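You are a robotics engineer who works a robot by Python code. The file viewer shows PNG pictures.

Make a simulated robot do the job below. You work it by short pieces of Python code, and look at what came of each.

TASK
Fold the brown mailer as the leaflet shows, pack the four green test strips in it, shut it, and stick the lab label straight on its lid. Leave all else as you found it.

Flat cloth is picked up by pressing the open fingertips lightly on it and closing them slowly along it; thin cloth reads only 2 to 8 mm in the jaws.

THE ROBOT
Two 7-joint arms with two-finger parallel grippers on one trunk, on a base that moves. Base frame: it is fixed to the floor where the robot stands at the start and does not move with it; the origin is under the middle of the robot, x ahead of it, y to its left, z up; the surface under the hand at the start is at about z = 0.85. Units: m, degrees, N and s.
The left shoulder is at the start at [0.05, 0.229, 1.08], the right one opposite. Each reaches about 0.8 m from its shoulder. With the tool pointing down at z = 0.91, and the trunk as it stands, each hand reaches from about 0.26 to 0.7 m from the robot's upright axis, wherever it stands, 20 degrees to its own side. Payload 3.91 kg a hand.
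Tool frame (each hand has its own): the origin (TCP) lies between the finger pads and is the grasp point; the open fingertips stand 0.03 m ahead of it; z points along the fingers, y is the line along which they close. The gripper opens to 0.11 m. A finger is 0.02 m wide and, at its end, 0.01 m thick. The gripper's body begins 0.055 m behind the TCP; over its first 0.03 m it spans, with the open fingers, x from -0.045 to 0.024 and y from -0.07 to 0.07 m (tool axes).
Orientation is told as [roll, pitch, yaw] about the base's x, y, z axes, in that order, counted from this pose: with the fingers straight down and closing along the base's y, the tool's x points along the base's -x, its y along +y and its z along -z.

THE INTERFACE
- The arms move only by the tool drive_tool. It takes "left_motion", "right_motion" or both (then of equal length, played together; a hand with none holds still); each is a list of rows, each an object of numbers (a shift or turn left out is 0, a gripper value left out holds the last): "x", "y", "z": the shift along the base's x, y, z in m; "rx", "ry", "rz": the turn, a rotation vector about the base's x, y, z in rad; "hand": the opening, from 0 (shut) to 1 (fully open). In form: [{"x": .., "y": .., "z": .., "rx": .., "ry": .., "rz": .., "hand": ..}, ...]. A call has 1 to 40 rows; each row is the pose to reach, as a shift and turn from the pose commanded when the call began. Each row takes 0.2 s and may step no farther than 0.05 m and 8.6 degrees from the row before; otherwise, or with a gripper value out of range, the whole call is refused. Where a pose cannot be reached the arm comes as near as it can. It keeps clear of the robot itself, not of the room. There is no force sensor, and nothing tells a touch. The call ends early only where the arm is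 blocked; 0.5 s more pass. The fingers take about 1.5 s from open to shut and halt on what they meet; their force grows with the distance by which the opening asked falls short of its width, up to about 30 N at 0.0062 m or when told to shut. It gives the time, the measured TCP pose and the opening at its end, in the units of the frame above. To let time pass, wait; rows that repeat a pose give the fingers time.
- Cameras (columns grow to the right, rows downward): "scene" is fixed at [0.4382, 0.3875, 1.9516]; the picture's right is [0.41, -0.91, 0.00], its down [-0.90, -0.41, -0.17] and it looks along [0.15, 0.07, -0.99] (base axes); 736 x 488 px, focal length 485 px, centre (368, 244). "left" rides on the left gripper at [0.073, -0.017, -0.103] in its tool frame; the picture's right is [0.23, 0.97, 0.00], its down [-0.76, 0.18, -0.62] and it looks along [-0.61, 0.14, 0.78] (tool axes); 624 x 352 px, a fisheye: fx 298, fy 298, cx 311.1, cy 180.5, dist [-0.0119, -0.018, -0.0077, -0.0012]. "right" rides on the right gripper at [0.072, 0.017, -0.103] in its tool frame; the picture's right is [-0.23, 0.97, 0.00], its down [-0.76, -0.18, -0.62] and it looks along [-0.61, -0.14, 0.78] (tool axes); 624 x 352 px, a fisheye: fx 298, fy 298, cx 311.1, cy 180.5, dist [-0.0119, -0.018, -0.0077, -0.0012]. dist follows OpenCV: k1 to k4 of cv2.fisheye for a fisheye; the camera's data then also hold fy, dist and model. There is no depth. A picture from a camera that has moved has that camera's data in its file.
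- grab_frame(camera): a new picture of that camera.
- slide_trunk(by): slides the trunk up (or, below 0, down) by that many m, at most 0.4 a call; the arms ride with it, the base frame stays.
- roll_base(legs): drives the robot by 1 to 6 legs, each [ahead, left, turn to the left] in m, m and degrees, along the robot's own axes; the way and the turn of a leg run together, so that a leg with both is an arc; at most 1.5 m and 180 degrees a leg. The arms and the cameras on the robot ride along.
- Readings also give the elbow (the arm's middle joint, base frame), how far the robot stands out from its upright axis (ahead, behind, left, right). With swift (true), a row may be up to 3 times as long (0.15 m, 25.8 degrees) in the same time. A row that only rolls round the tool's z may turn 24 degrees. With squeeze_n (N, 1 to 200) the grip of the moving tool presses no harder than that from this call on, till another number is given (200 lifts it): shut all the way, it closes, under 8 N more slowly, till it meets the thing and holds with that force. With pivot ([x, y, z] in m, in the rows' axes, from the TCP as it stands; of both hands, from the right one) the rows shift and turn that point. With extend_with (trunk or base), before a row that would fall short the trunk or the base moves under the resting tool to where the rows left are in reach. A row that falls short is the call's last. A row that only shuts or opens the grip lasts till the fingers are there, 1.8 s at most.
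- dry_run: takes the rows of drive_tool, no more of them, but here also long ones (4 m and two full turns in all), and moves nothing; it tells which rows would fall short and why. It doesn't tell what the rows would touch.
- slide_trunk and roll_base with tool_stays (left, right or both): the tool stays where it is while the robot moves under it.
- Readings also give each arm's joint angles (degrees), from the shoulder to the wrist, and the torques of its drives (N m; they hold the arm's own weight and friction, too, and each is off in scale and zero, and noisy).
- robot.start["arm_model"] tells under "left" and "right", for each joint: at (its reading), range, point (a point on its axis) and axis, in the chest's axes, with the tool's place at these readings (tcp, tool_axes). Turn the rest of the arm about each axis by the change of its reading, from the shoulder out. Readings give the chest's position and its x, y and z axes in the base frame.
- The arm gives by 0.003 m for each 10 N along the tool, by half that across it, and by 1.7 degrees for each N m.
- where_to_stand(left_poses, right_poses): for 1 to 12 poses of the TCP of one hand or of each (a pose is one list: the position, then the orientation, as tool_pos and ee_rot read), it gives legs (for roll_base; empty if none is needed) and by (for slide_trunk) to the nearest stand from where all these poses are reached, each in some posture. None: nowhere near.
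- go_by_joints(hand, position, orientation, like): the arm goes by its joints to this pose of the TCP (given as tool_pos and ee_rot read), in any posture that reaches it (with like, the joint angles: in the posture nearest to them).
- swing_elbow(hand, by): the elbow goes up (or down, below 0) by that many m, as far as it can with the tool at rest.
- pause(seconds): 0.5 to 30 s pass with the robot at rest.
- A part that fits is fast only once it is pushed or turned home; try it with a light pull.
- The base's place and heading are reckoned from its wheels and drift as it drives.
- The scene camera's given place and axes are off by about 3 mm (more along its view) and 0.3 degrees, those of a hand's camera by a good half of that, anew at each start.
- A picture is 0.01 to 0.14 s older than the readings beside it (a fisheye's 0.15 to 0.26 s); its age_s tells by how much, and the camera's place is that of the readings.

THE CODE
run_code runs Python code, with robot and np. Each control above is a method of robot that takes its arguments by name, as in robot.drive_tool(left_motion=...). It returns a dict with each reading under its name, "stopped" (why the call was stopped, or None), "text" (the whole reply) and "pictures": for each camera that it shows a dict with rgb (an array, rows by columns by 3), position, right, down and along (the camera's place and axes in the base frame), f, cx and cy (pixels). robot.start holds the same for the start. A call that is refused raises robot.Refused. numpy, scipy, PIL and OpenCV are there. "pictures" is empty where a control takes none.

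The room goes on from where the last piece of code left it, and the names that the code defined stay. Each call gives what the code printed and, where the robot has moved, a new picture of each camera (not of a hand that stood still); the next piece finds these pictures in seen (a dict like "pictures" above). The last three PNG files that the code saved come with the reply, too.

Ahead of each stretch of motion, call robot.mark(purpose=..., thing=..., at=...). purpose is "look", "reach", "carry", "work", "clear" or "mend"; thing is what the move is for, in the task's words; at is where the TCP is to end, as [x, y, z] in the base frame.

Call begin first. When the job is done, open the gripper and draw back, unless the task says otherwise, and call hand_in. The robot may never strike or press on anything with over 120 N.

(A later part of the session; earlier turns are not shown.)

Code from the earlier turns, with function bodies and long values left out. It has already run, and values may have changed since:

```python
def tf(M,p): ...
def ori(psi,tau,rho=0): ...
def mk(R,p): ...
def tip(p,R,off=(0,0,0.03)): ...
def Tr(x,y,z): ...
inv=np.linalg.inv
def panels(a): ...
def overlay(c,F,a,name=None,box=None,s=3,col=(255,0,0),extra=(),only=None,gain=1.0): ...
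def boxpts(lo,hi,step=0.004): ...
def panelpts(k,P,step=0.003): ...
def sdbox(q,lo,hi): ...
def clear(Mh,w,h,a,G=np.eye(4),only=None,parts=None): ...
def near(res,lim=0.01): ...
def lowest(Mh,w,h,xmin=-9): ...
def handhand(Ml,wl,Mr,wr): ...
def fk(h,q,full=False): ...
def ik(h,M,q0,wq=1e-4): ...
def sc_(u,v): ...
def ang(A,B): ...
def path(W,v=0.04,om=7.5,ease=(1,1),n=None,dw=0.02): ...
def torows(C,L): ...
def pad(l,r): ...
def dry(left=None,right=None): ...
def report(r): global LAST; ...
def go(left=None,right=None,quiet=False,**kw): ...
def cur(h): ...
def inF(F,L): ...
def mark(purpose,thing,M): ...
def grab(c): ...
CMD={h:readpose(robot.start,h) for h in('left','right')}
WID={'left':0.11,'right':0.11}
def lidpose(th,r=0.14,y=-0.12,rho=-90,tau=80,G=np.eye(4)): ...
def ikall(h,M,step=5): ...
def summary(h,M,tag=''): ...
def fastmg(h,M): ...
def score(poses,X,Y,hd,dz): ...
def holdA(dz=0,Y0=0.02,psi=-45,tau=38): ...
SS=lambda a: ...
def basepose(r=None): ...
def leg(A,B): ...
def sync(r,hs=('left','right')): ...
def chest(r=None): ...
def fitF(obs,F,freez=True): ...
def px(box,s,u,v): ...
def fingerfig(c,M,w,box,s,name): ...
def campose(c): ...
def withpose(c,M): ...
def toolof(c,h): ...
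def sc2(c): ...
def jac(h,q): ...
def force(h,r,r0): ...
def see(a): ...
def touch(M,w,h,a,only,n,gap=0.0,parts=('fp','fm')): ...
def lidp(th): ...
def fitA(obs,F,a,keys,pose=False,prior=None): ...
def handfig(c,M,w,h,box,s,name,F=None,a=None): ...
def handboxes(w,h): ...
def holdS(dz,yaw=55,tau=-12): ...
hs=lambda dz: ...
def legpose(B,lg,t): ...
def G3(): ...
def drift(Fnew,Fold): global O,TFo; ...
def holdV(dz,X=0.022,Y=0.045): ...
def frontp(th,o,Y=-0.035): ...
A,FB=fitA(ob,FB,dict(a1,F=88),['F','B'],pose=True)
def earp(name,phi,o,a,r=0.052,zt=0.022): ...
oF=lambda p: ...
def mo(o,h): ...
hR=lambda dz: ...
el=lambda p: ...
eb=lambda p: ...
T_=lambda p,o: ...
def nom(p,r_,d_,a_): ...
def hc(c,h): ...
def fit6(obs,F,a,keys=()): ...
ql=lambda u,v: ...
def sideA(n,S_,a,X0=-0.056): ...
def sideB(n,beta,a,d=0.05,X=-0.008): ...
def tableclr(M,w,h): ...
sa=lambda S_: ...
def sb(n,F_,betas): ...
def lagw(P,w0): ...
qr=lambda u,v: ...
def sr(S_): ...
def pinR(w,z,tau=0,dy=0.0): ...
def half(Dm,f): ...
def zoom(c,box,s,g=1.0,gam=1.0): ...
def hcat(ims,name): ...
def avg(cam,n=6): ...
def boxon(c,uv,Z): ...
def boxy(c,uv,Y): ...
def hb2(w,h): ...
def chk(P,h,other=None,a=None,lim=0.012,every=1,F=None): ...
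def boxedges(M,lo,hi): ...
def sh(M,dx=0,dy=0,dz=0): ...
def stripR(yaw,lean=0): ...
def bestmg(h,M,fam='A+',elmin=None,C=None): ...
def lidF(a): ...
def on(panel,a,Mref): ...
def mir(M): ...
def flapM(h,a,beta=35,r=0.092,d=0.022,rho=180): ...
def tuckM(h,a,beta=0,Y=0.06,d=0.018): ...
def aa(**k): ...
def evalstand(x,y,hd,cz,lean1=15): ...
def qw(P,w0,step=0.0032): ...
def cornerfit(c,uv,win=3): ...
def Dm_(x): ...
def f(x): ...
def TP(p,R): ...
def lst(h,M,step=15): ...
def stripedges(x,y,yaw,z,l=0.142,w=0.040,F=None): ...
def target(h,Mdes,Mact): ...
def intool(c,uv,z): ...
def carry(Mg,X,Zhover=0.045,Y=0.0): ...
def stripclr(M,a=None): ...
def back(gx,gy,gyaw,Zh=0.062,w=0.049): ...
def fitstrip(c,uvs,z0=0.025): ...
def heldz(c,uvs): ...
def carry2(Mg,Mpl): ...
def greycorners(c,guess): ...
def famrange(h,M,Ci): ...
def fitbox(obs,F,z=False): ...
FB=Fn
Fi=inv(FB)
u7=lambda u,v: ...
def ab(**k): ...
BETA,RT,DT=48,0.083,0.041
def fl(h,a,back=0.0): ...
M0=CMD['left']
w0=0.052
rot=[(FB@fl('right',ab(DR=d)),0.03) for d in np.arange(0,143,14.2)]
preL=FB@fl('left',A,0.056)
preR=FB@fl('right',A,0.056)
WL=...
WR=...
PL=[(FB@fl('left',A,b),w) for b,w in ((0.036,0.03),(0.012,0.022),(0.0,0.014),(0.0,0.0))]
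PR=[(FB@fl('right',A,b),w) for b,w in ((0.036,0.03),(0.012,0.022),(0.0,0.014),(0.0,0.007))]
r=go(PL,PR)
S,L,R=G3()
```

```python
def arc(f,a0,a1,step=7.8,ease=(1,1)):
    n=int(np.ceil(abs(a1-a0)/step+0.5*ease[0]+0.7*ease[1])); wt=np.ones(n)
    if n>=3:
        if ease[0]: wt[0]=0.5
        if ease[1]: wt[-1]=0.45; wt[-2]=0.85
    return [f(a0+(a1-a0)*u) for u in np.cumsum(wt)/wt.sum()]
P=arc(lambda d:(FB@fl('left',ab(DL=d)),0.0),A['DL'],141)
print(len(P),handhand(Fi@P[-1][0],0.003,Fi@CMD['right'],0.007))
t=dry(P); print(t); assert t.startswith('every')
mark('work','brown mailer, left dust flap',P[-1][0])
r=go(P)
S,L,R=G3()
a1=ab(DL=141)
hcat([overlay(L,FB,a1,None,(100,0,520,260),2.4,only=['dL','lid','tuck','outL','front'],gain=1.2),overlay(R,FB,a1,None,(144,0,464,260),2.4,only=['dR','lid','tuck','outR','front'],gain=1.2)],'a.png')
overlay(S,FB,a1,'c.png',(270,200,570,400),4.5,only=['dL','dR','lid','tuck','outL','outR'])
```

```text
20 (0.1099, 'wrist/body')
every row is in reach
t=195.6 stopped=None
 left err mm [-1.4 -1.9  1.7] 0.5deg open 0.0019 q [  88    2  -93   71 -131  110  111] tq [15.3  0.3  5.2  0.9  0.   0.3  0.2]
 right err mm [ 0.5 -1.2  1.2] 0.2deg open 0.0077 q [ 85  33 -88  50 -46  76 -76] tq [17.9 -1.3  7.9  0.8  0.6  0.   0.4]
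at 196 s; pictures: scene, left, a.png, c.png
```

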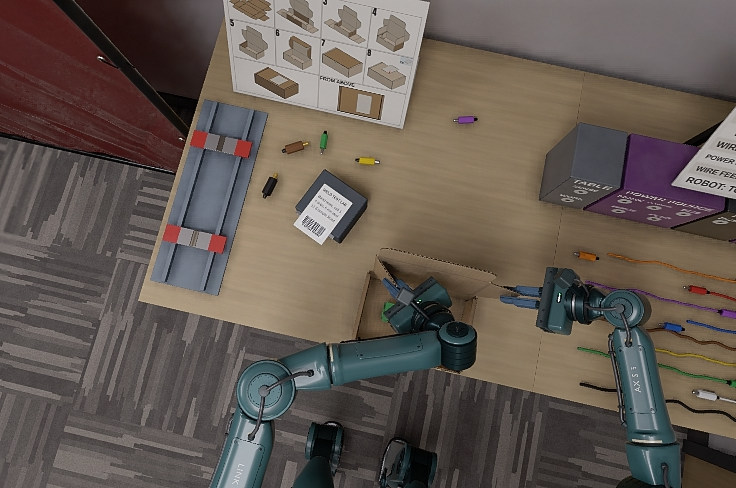

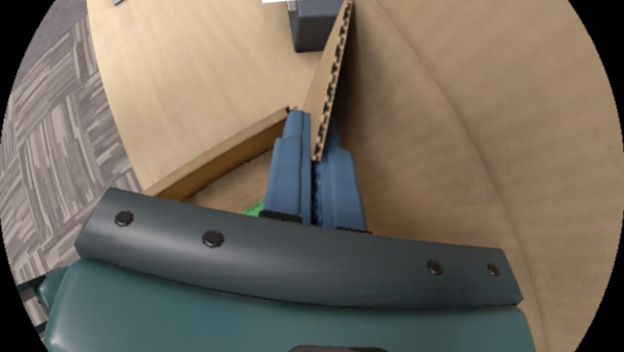

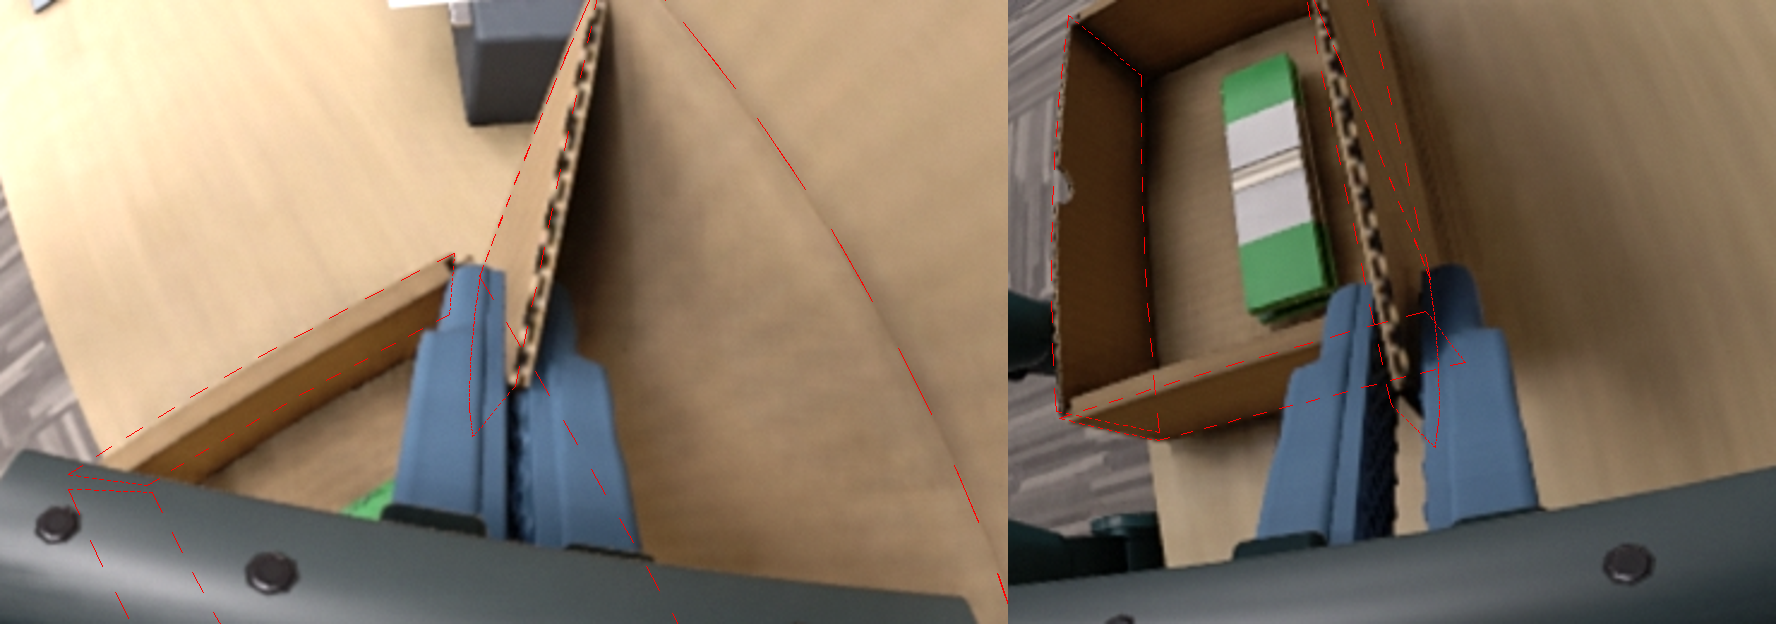

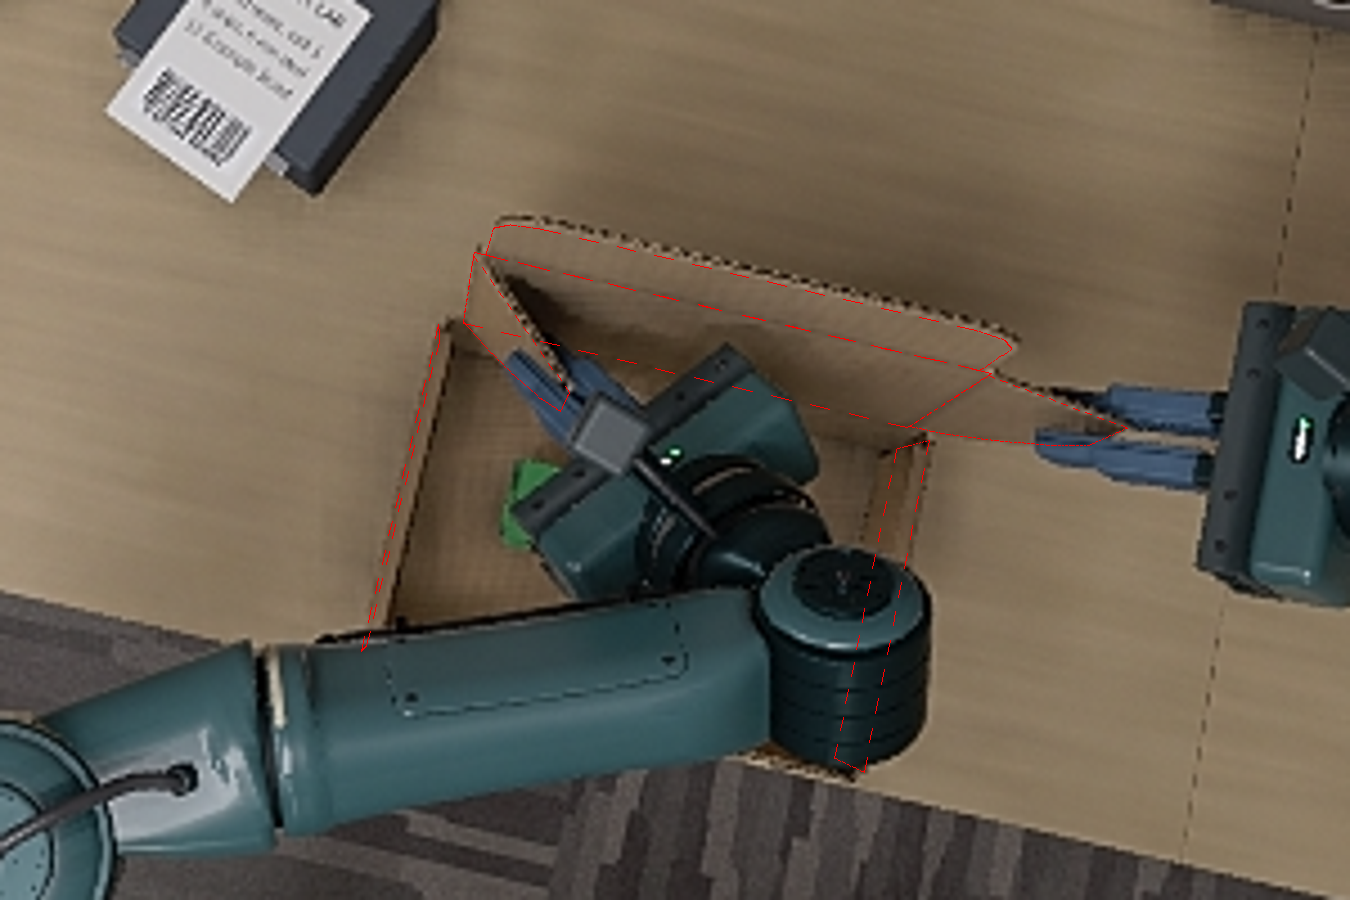

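```python
P=arc(lambda d:(FB@fl('left',ab(DL=d)),0.0),141,97,ease=(1,0))
a93=ab(DL=92)
P+=[(FB@fl('left',a93),0.010),(FB@fl('left',a93,0.004),0.024),(FB@fl('left',a93,0.028),0.028),(FB@fl('left',ab(DL=89),0.05),0.028)]
mark('clear','brown mailer, left dust flap',P[-1][0])
r=go(P)
S,L,R=G3()
a1=ab(DL=92)
hcat([overlay(L,FB,a1,None,(100,0,520,260),3.5,only=['dL','lid','tuck','outL','inL','topL','front'],gain=1.2)],'a.png')
overlay(S,FB,a1,'c.png',(270,200,570,400),4.5,only=['dL','dR','lid','tuck','outL','outR'])
```

```text
t=198.8 stopped=None
 left err mm [-1.1 -0.4 -1.8] 0.5deg open 0.0283 q [  98   38  -96  117 -128   79   83] tq [13.2 -0.2  6.   0.3 -0.8 -0.   0.1]
 right err mm [ 1.  -1.   1.3] 0.2deg open 0.0077 q [ 86  33 -88  51 -45  77 -75] tq [17.7 -1.   7.7  0.3  0.6  0.   0.4]
at 199 s; pictures: scene, left, a.png, c.png
```

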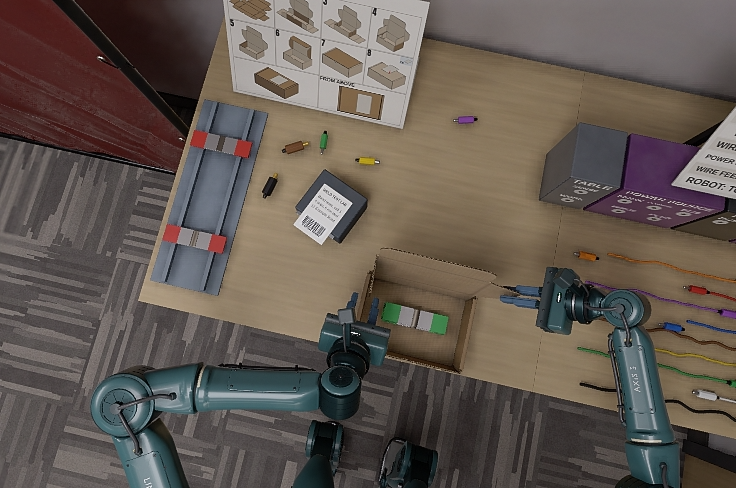

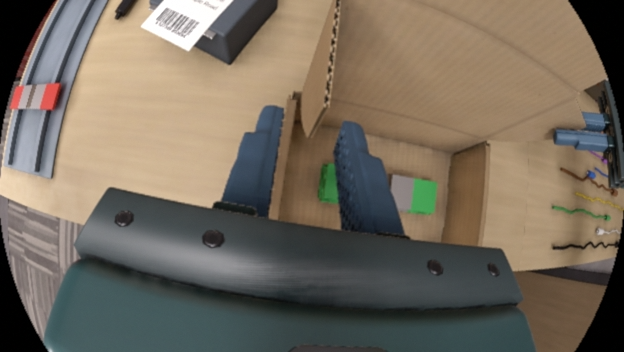

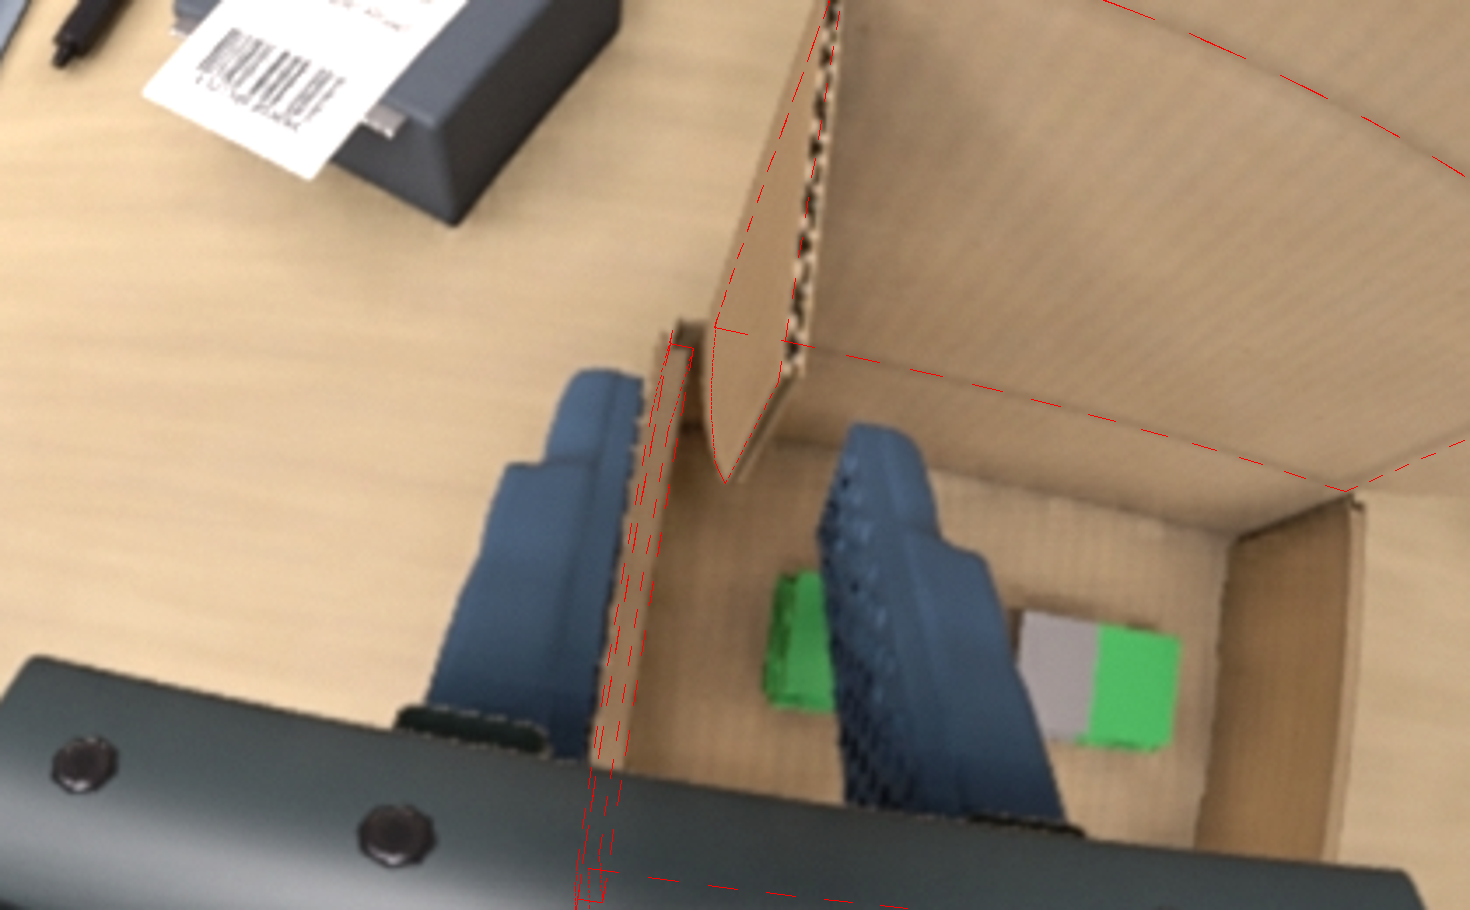

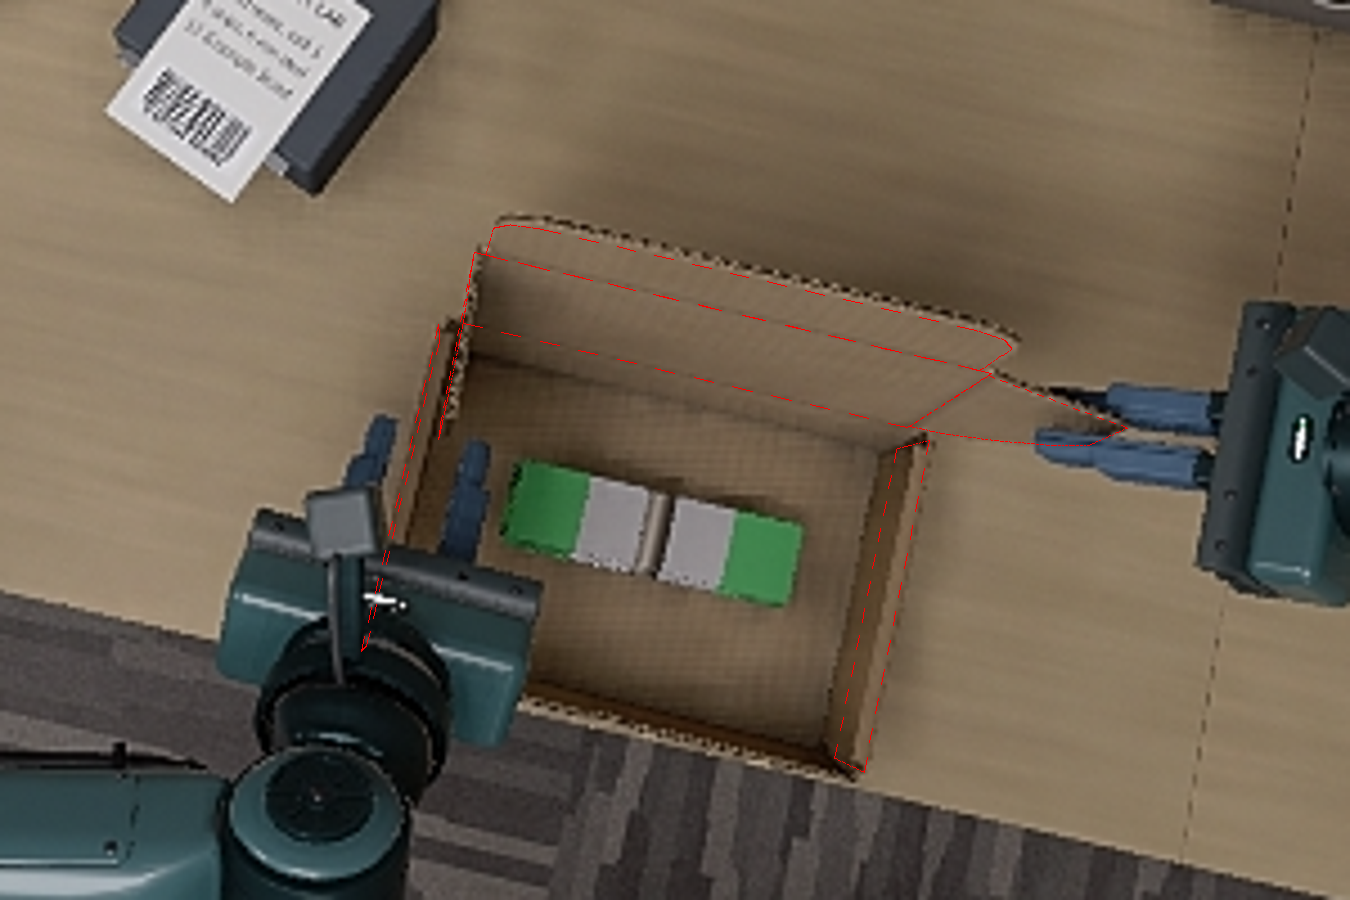

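```python
Llab2=L; Llab2_a=avg('left',3)
A['DL']=94
BT,YT,DK=60,0.064,0.021
def tk(a,back=0.0,h='left'): return tuckM(h,a,BT,YT,DK)@Tr(0,0,-back)
for k in (0,45,80,88,94): print(k,near(clear(tk(ab(K=k)),0.003,'left',ab(K=k,DR=94)),0.02))
preT=FB@tk(A,0.062); print(tf(Fi@preT,[0,0,0.03]).round(3))
WL=[cur('left'),(FB@tip([0.005,0.135,0.225],ori(-28,50,180)),0.03),(FB@tip([0.055,0.145,0.262],ori(-68,56,180)),0.03),(preT,0.03)]
PR=[(CMD['right'],0.0)]+arc(lambda d:(FB@fl('right',ab(DR=d)),0.0),A['DR'],141)
PL=path(WL,v=0.03,om=6.5); PL=[(M,0.028) for M,_ in PL]
print(len(PL),len(PR))
chk(PL,'left',lim=0.02,other=PR,every=2)
print(handhand(Fi@preT,0.03,Fi@PR[-1][0],0.003))
print(dry(PL,PR))
rot=[(FB@tk(ab(K=k)),0.03) for k in np.arange(0,93,15.4)]
print(robot.dry_run(left_motion=torows(CMD['left'],PL+rot))['text'])
Ci=inv(chest())
for k in (0,45,92): print(famrange('left',FB@tk(ab(K=k)),Ci))
```

```text
0 {'rm/tuck': 0.5, 'fm/tuck': 0.5, 'fp/tuck': 0.5, 'rp/tuck': 0.5, 'fm/lid': 11.6, 'fp/lid': 11.6}
45 {'rm/tuck': 0.5, 'fm/tuck': 0.5, 'fp/tuck': 0.5, 'rp/tuck': 0.5, 'fp/lid': 11.6, 'fm/lid': 11.6}
80 {'rm/tuck': 0.5, 'fm/tuck': 0.5, 'fp/tuck': 0.5, 'rp/tuck': 0.5, 'rp/dL': 7.3, 'fp/lid': 11.6, 'fm/lid': 11.6, 'fp/dL': 17.9}
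88 {'rm/tuck': 0.5, 'fm/tuck': 0.5, 'fp/tuck': 0.5, 'rp/tuck': 0.5, 'rp/dL': 2.4, 'fp/lid': 11.6, 'fm/lid': 11.6, 'fp/dL': 16.8, 'rm/dL': 18.2}
94 {'rp/dL': -1.2, 'rm/tuck': 0.5, 'fm/tuck': 0.5, 'fp/tuck': 0.5, 'rp/tuck': 0.5, 'fp/lid': 10.8, 'fm/lid': 11.6, 'rm/dL': 15.2, 'kp/dL': 16.0, 'fp/dL': 16.4}
[0.097 0.118 0.276]
16 21
 0 tip [0.01  0.112 0.201] w 0.028 {'fp/dL': 12.4} mg 25 hh (0.2404, 'fp/fm')
 2 tip [0.006 0.125 0.213] w 0.028 {} mg 21 hh (0.2529, 'fp/fm')
 4 tip [0.005 0.135 0.225] w 0.028 {} mg 21 hh (0.26, 'fp/fm')
 6 tip [0.012 0.142 0.237] w 0.028 {} mg 27 hh (0.252, 'fp/body')
 8 tip [0.029 0.147 0.248] w 0.028 {} mg 38 hh (0.2341, 'fp/body')
10 tip [0.049 0.147 0.259] w 0.028 {} mg 52 hh (0.2138, 'fp/body')
12 tip [0.069 0.138 0.268] w 0.028 {} mg 51 hh (0.1884, 'fp/body')
14 tip [0.091 0.122 0.275] w 0.028 {'fm/tuck': 19.2} mg 35 hh (0.1598, 'fp/body')
15 tip [0.097 0.118 0.276] w 0.028 {'fm/tuck': 19.2, 'fp/tuck': 19.2} mg 27 hh (0.1442, 'fp/body')
(0.073, 'fp/wrist')
every row is in reach
every row is in reach
(41, 100, [96, 25, -102, 46, -20, 74, -78], (20, 140))
(60, 60, [64, 38, -52, 84, -71, 53, -88], (20, 130))
(38, 100, [87, 49, -105, 93, 43, 22, 134], (20, 110))
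at 199 s; pictures: scene
```

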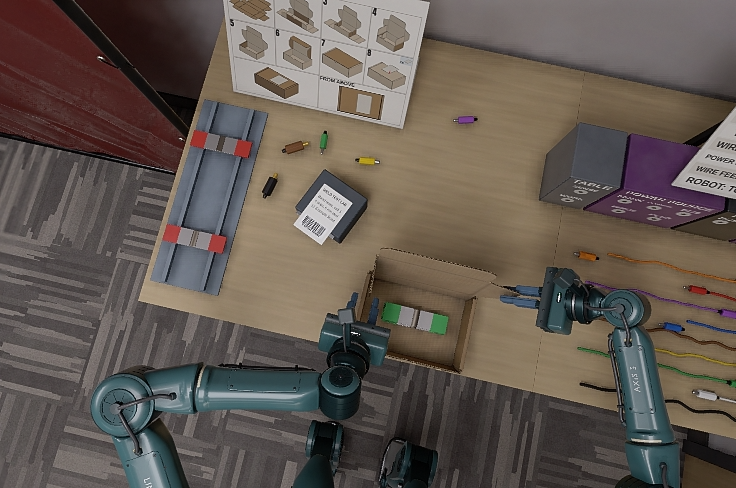

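```python
mark('work','brown mailer, right dust flap',PR[-1][0])
r=go(PL,PR,quiet=True)
if not r['stopped']:
    P=arc(lambda d:(FB@fl('right',ab(DR=d)),0.0),141,97,ease=(1,0))
    a93=ab(DR=93)
    P+=[(FB@fl('right',a93),0.010),(FB@fl('right',a93,0.004),0.024),(FB@fl('right',a93,0.028),0.028),(FB@fl('right',ab(DR=90),0.05),0.028)]
    mark('clear','brown mailer, right dust flap',P[-1][0])
    r=go(None,P)
S,L,R=G3()
a1=ab(DR=94)
overlay(R,FB,a1,'b.png',(0,0,520,260),3.2,only=['dR','lid','tuck','outR','inR','topR','front','dL'],gain=1.2)
overlay(L,FB,a1,'a.png',(100,0,520,260),3.5,only=['dL','lid','tuck','outL','front'],gain=1.2)
overlay(S,FB,a1,'c.png',(270,200,570,400),4.5,only=['dL','dR','lid','tuck','outL','outR'])
```

```text
t=206.1 stopped=None
 left err mm [-1.  -0.7  1.4] 0.2deg open 0.0283 q [ 90  29 -76  43 -42  85 -72] tq [17.9  0.3  4.8  2.   0.7 -0.2  0.1]
 right err mm [ 1.6 -2.7  0.9] 0.3deg open 0.0279 q [ 111   34 -110  117 -123   72   92] tq [13.  -3.   8.7 -2.3 -0.6  0.2  0.4]
at 206 s; pictures: scene, right, left, b.png, a.png, c.png
```

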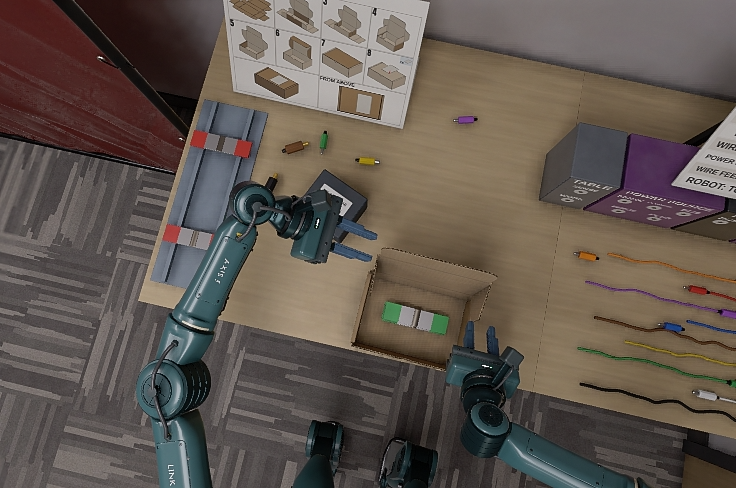

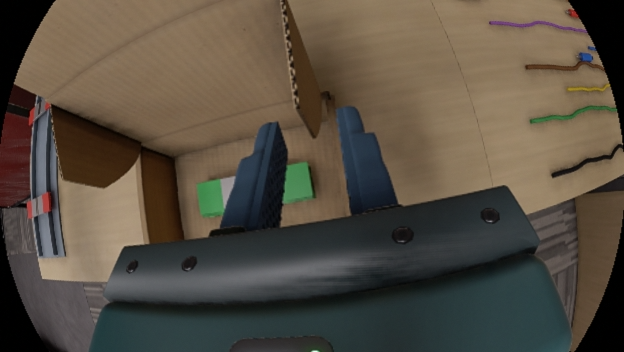

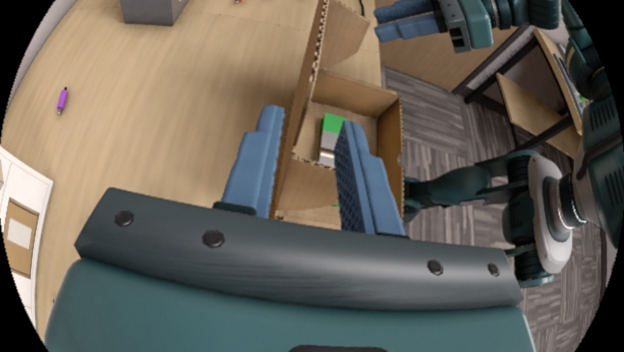

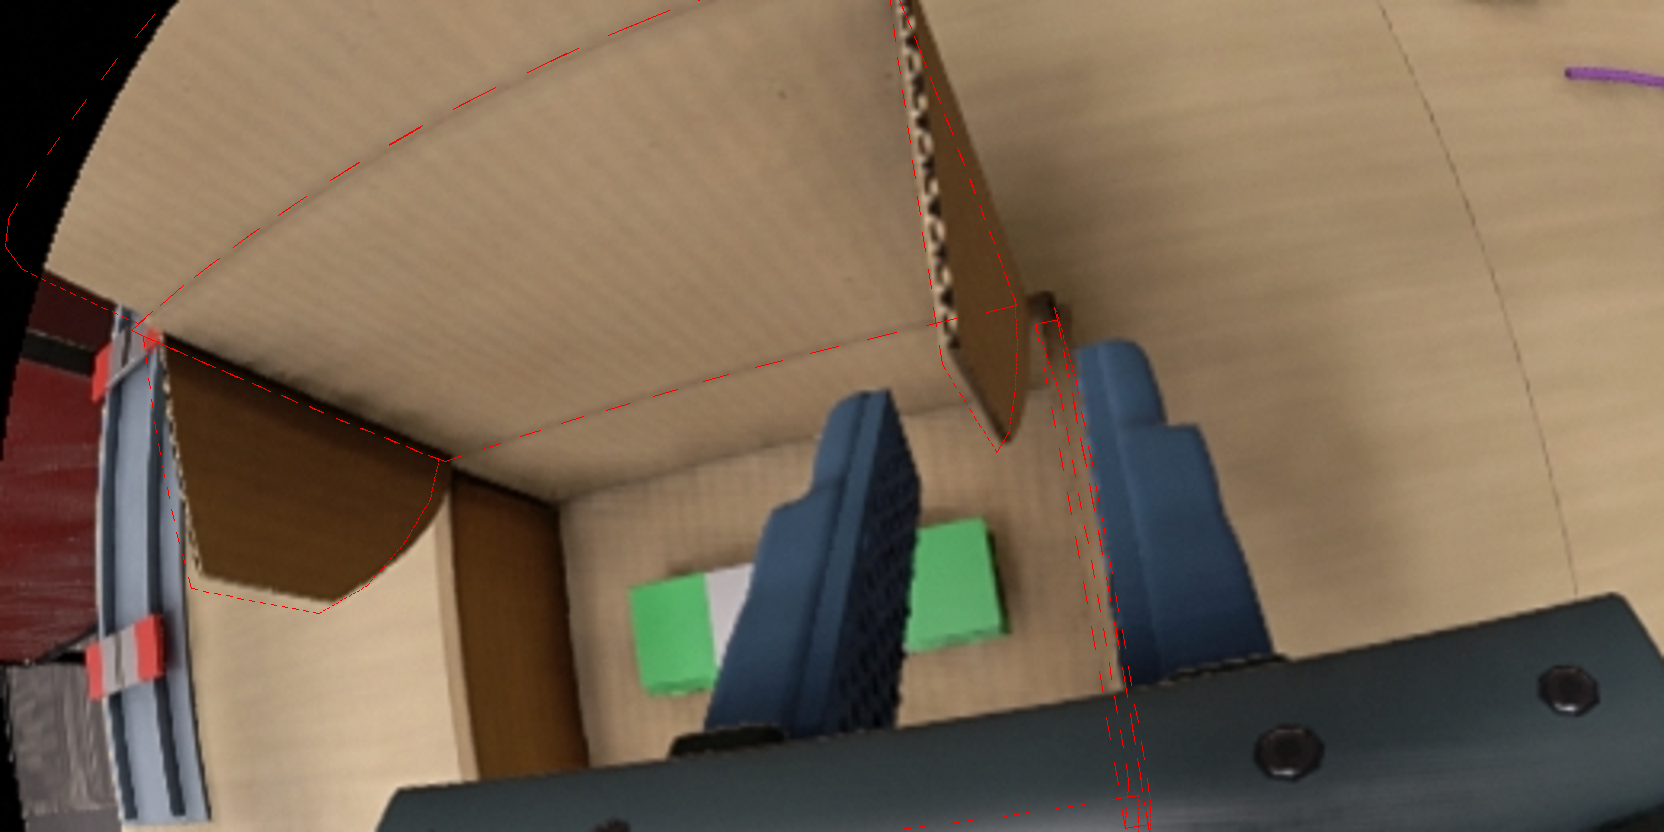

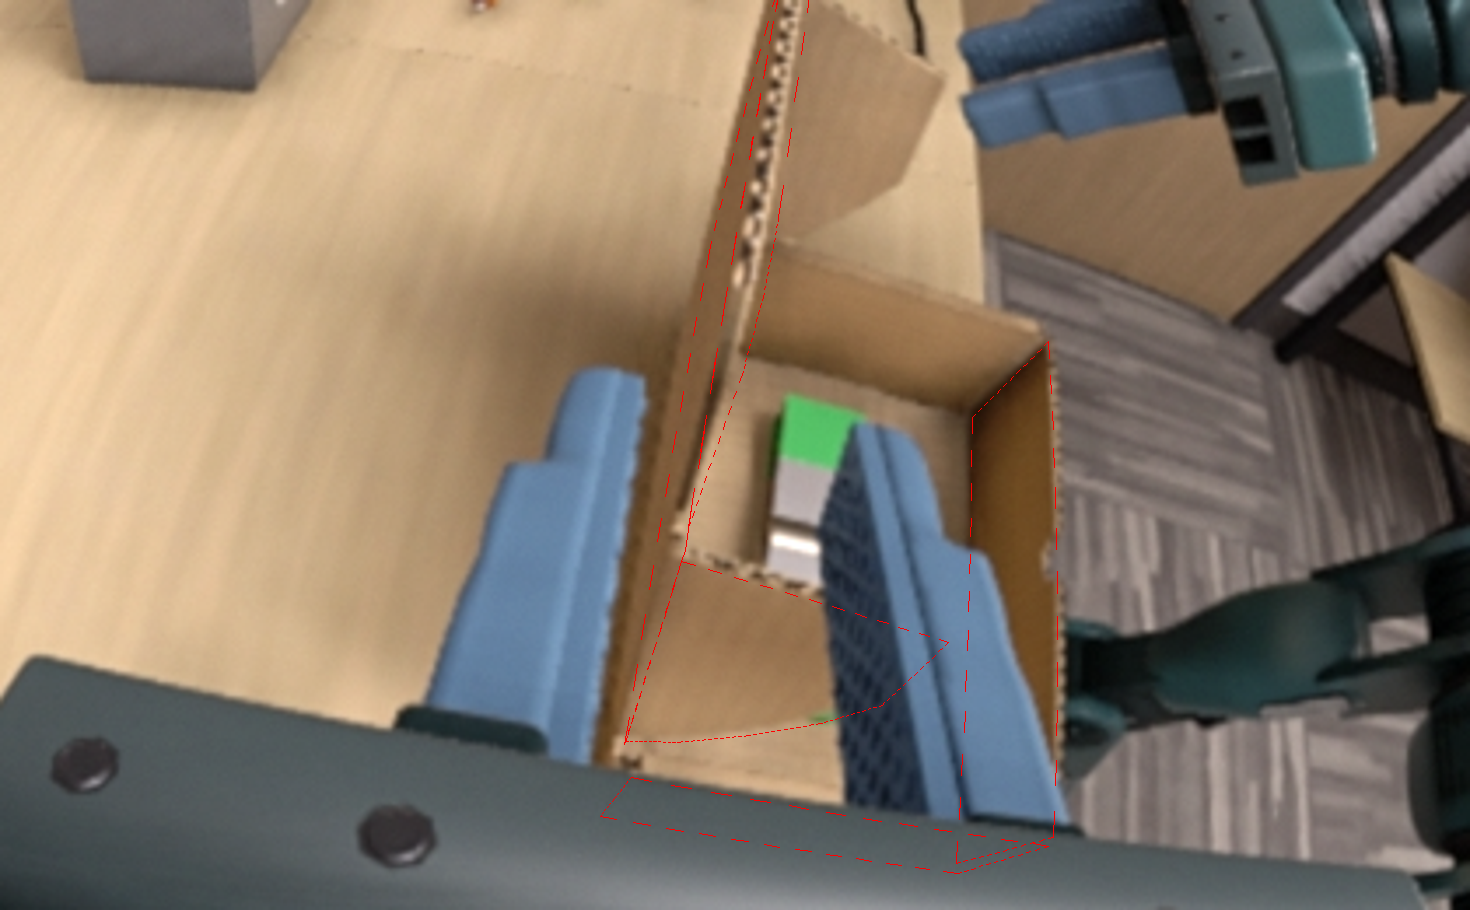

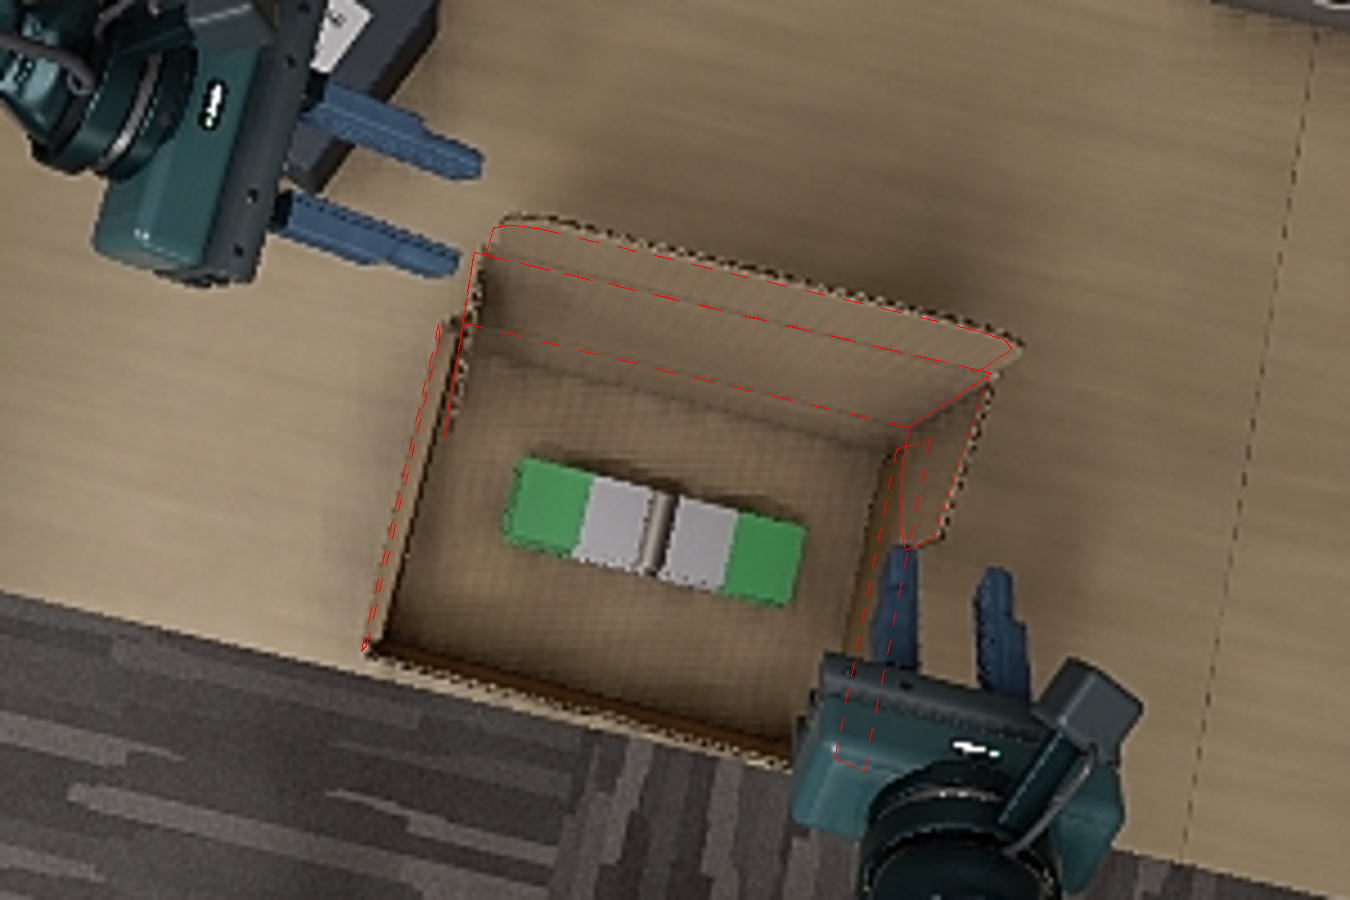

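```python
FB=FB@Tr(0,-0.002,0); Fi=inv(FB); A.update(DR=94,H=-1.7)
DK=0.023
PL=[(FB@tk(A,b),w) for b,w in ((0.045,0.028),(0.018,0.022),(0.0,0.014),(0.0,0.0))]
RV=ori(90,0,180)
WR=[cur('right'),(FB@tip([-0.005,-0.085,0.235],ori(40,28,180)),0.012),(FB@tip([-0.012,-0.04,0.265],RV),0.0)]
PR=qw(path(WR,v=0.03,om=8),WID['right'])
roll=arc(lambda k:(FB@tk(ab(K=k)),0.0),A['K'],86)
print(len(PR),len(PL),len(roll))
PLall=PL+roll
chk(PR,'right',lim=0.02,other=PLall,every=2)
print(handhand(Fi@roll[-1][0],0.003,Fi@PR[-1][0],0.0),dry(PLall,PR))
mark('reach','brown mailer, tuck flap',PL[-1][0])
r=go(PL,PR[:4])
S,L,R=G3()
overlay(L,FB,A,'a.png',(100,0,520,260),3.5,only=['dL','lid','tuck','outL','front'],gain=1.2)
```

```text
14 4 13
 0 tip [ 0.011 -0.103  0.201] w 0.028 {'fm/dR': 17.2, 'fp/dR': 17.3} mg 27 hh (0.1797, 'fp/body')
 2 tip [ 0.005 -0.096  0.216] w 0.023 {} mg 30 hh (0.1557, 'fp/fm')
 4 tip [-0.002 -0.088  0.229] w 0.017 {} mg 35 hh (0.1572, 'fp/fm')
 6 tip [-0.008 -0.081  0.24 ] w 0.012 {} mg 43 hh (0.1524, 'fp/fm')
 8 tip [-0.012 -0.07   0.25 ] w 0.008 {} mg 39 hh (0.1355, 'cam/cam')
10 tip [-0.013 -0.056  0.258] w 0.004 {} mg 37 hh (0.0995, 'cam/cam')
12 tip [-0.012 -0.043  0.264] w 0.000 {} mg 27 hh (0.0776, 'cam/cam')
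13 tip [-0.012 -0.04   0.265] w 0.000 {} mg 28 hh (0.0829, 'cam/cam')
(0.1105, 'body/cam') every row is in reach
t=207.5 stopped=None
 left err mm [-2.6  0.9  1.9] 0.2deg open 0.0021 q [ 86  25 -76  47 -43  78 -70] tq [16.3 -2.2  4.   2.5  0.4 -0.2  0.1]
 right err mm [-1.3 -2.7  1.2] 0.2deg open 0.0170 q [ 114   41 -106  112  -99   59   51] tq [12.7 -2.9  9.2 -2.7 -0.5 -0.1  0.4]
at 207 s; pictures: scene, right, left, a.png
```

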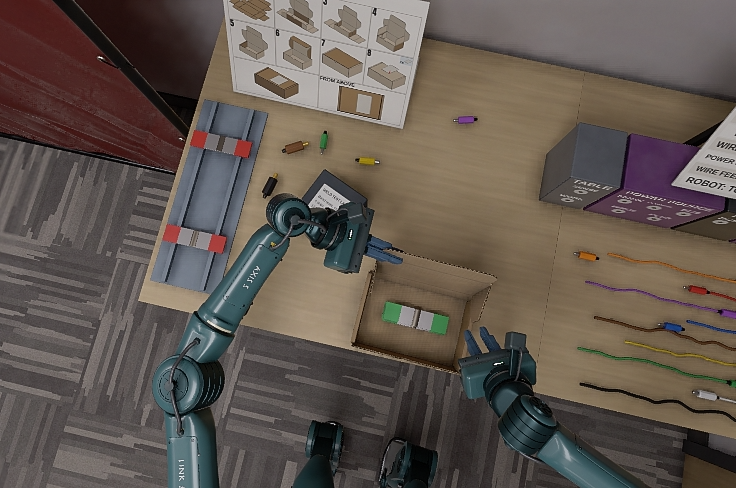

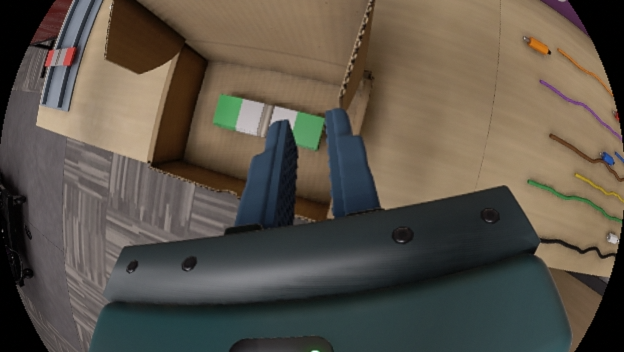

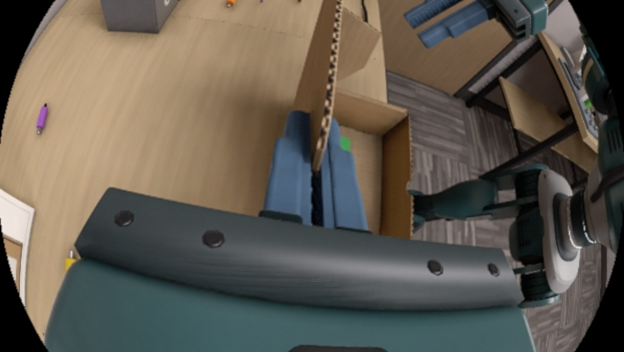

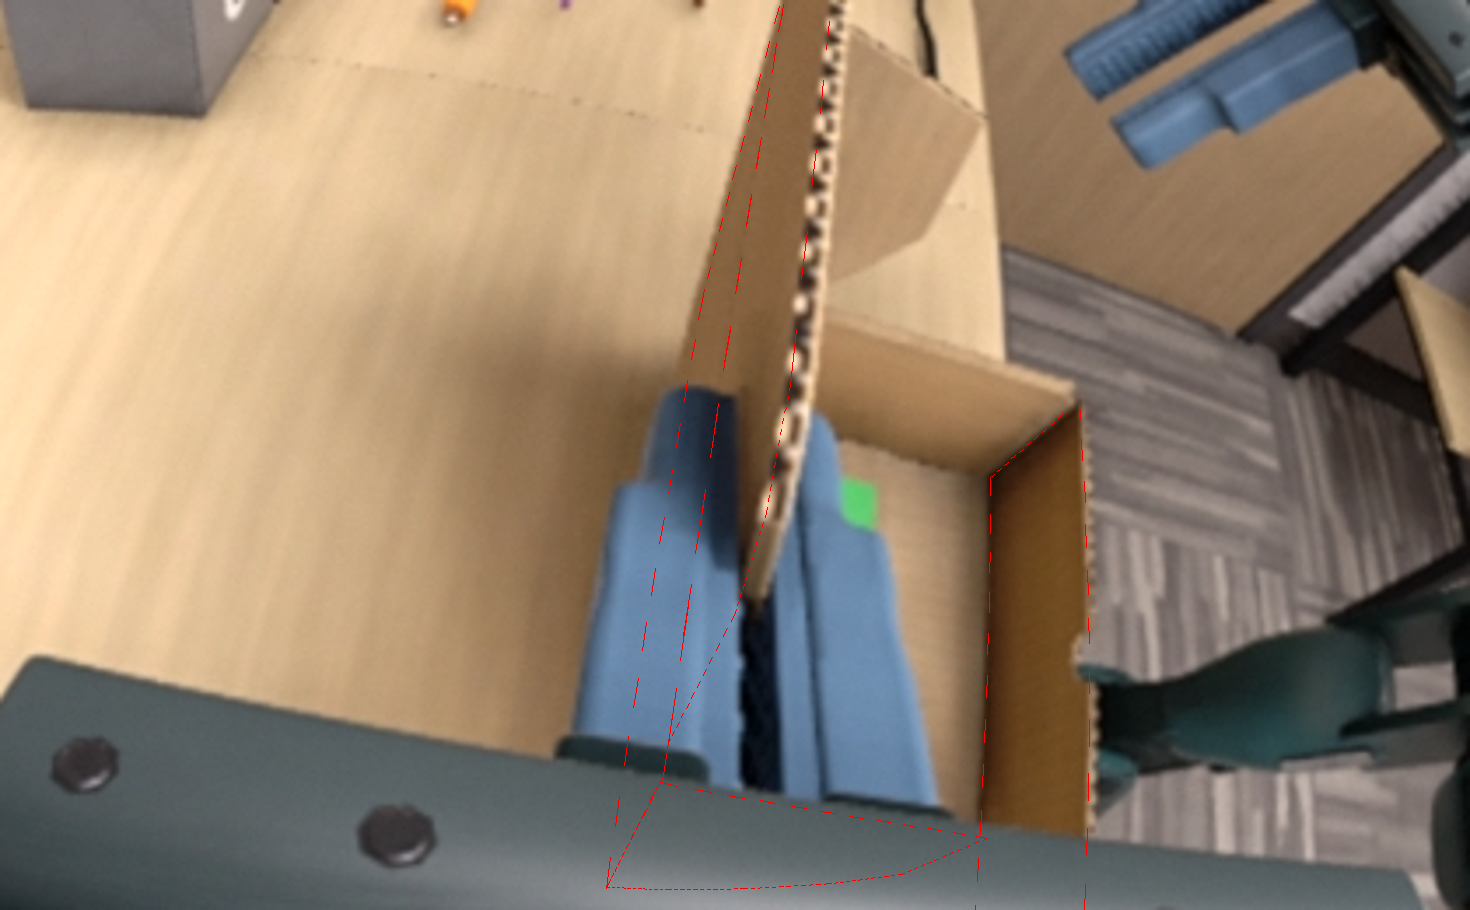

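```python
PR2=qw(path([cur('right'),(FB@tip([-0.012,-0.04,0.265],RV),0.0)],n=len(roll)),WID['right'])
mark('work','brown mailer, tuck flap',roll[-1][0])
r=go(roll,PR2)
S,L,R=G3()
a1=ab(K=86)
print((Fi@L['tool']).round(4)); print((Fi@R['tool']).round(4))
overlay(L,FB,a1,'a.png',None,2.5,only=['dL','dR','lid','tuck','outL','outR','front'],gain=1.2)
overlay(R,FB,a1,'b.png',None,2.5,only=['dL','dR','lid','tuck','outL','outR','front'],gain=1.2)
overlay(S,FB,a1,'c.png',(270,200,570,400),4.5,only=['dL','dR','lid','tuck','outL','outR'])
```

```text
t=210.6 stopped=None
 left err mm [-2.5 -0.1  0.6] 0.5deg open 0.0021 q [  53   45  -55   94  -56   25 -140] tq [12.9  1.4  5.5  3.4  0.2 -0.5  0.1]
 right err mm [ 0.5 -1.3  1.8] 0.3deg open 0.0000 q [113  14 -98  73 -68  94 -31] tq [16.5 -0.1  8.2 -2.9 -0.1  0.2  0.3]
[[-0.8577 -0.1608  0.4883  0.0553]
 [-0.4948  0.0004 -0.869   0.0924]
 [ 0.1396 -0.987  -0.08    0.2327]
 [ 0.      0.      0.      1.    ]]
[[ 0.0003  1.      0.0042 -0.0117]
 [ 1.     -0.0004  0.0001 -0.042 ]
 [-0.      0.0042 -1.      0.2952]
 [ 0.      0.      0.      1.    ]]
at 211 s; pictures: scene, right, left, a.png, b.png, c.png
```

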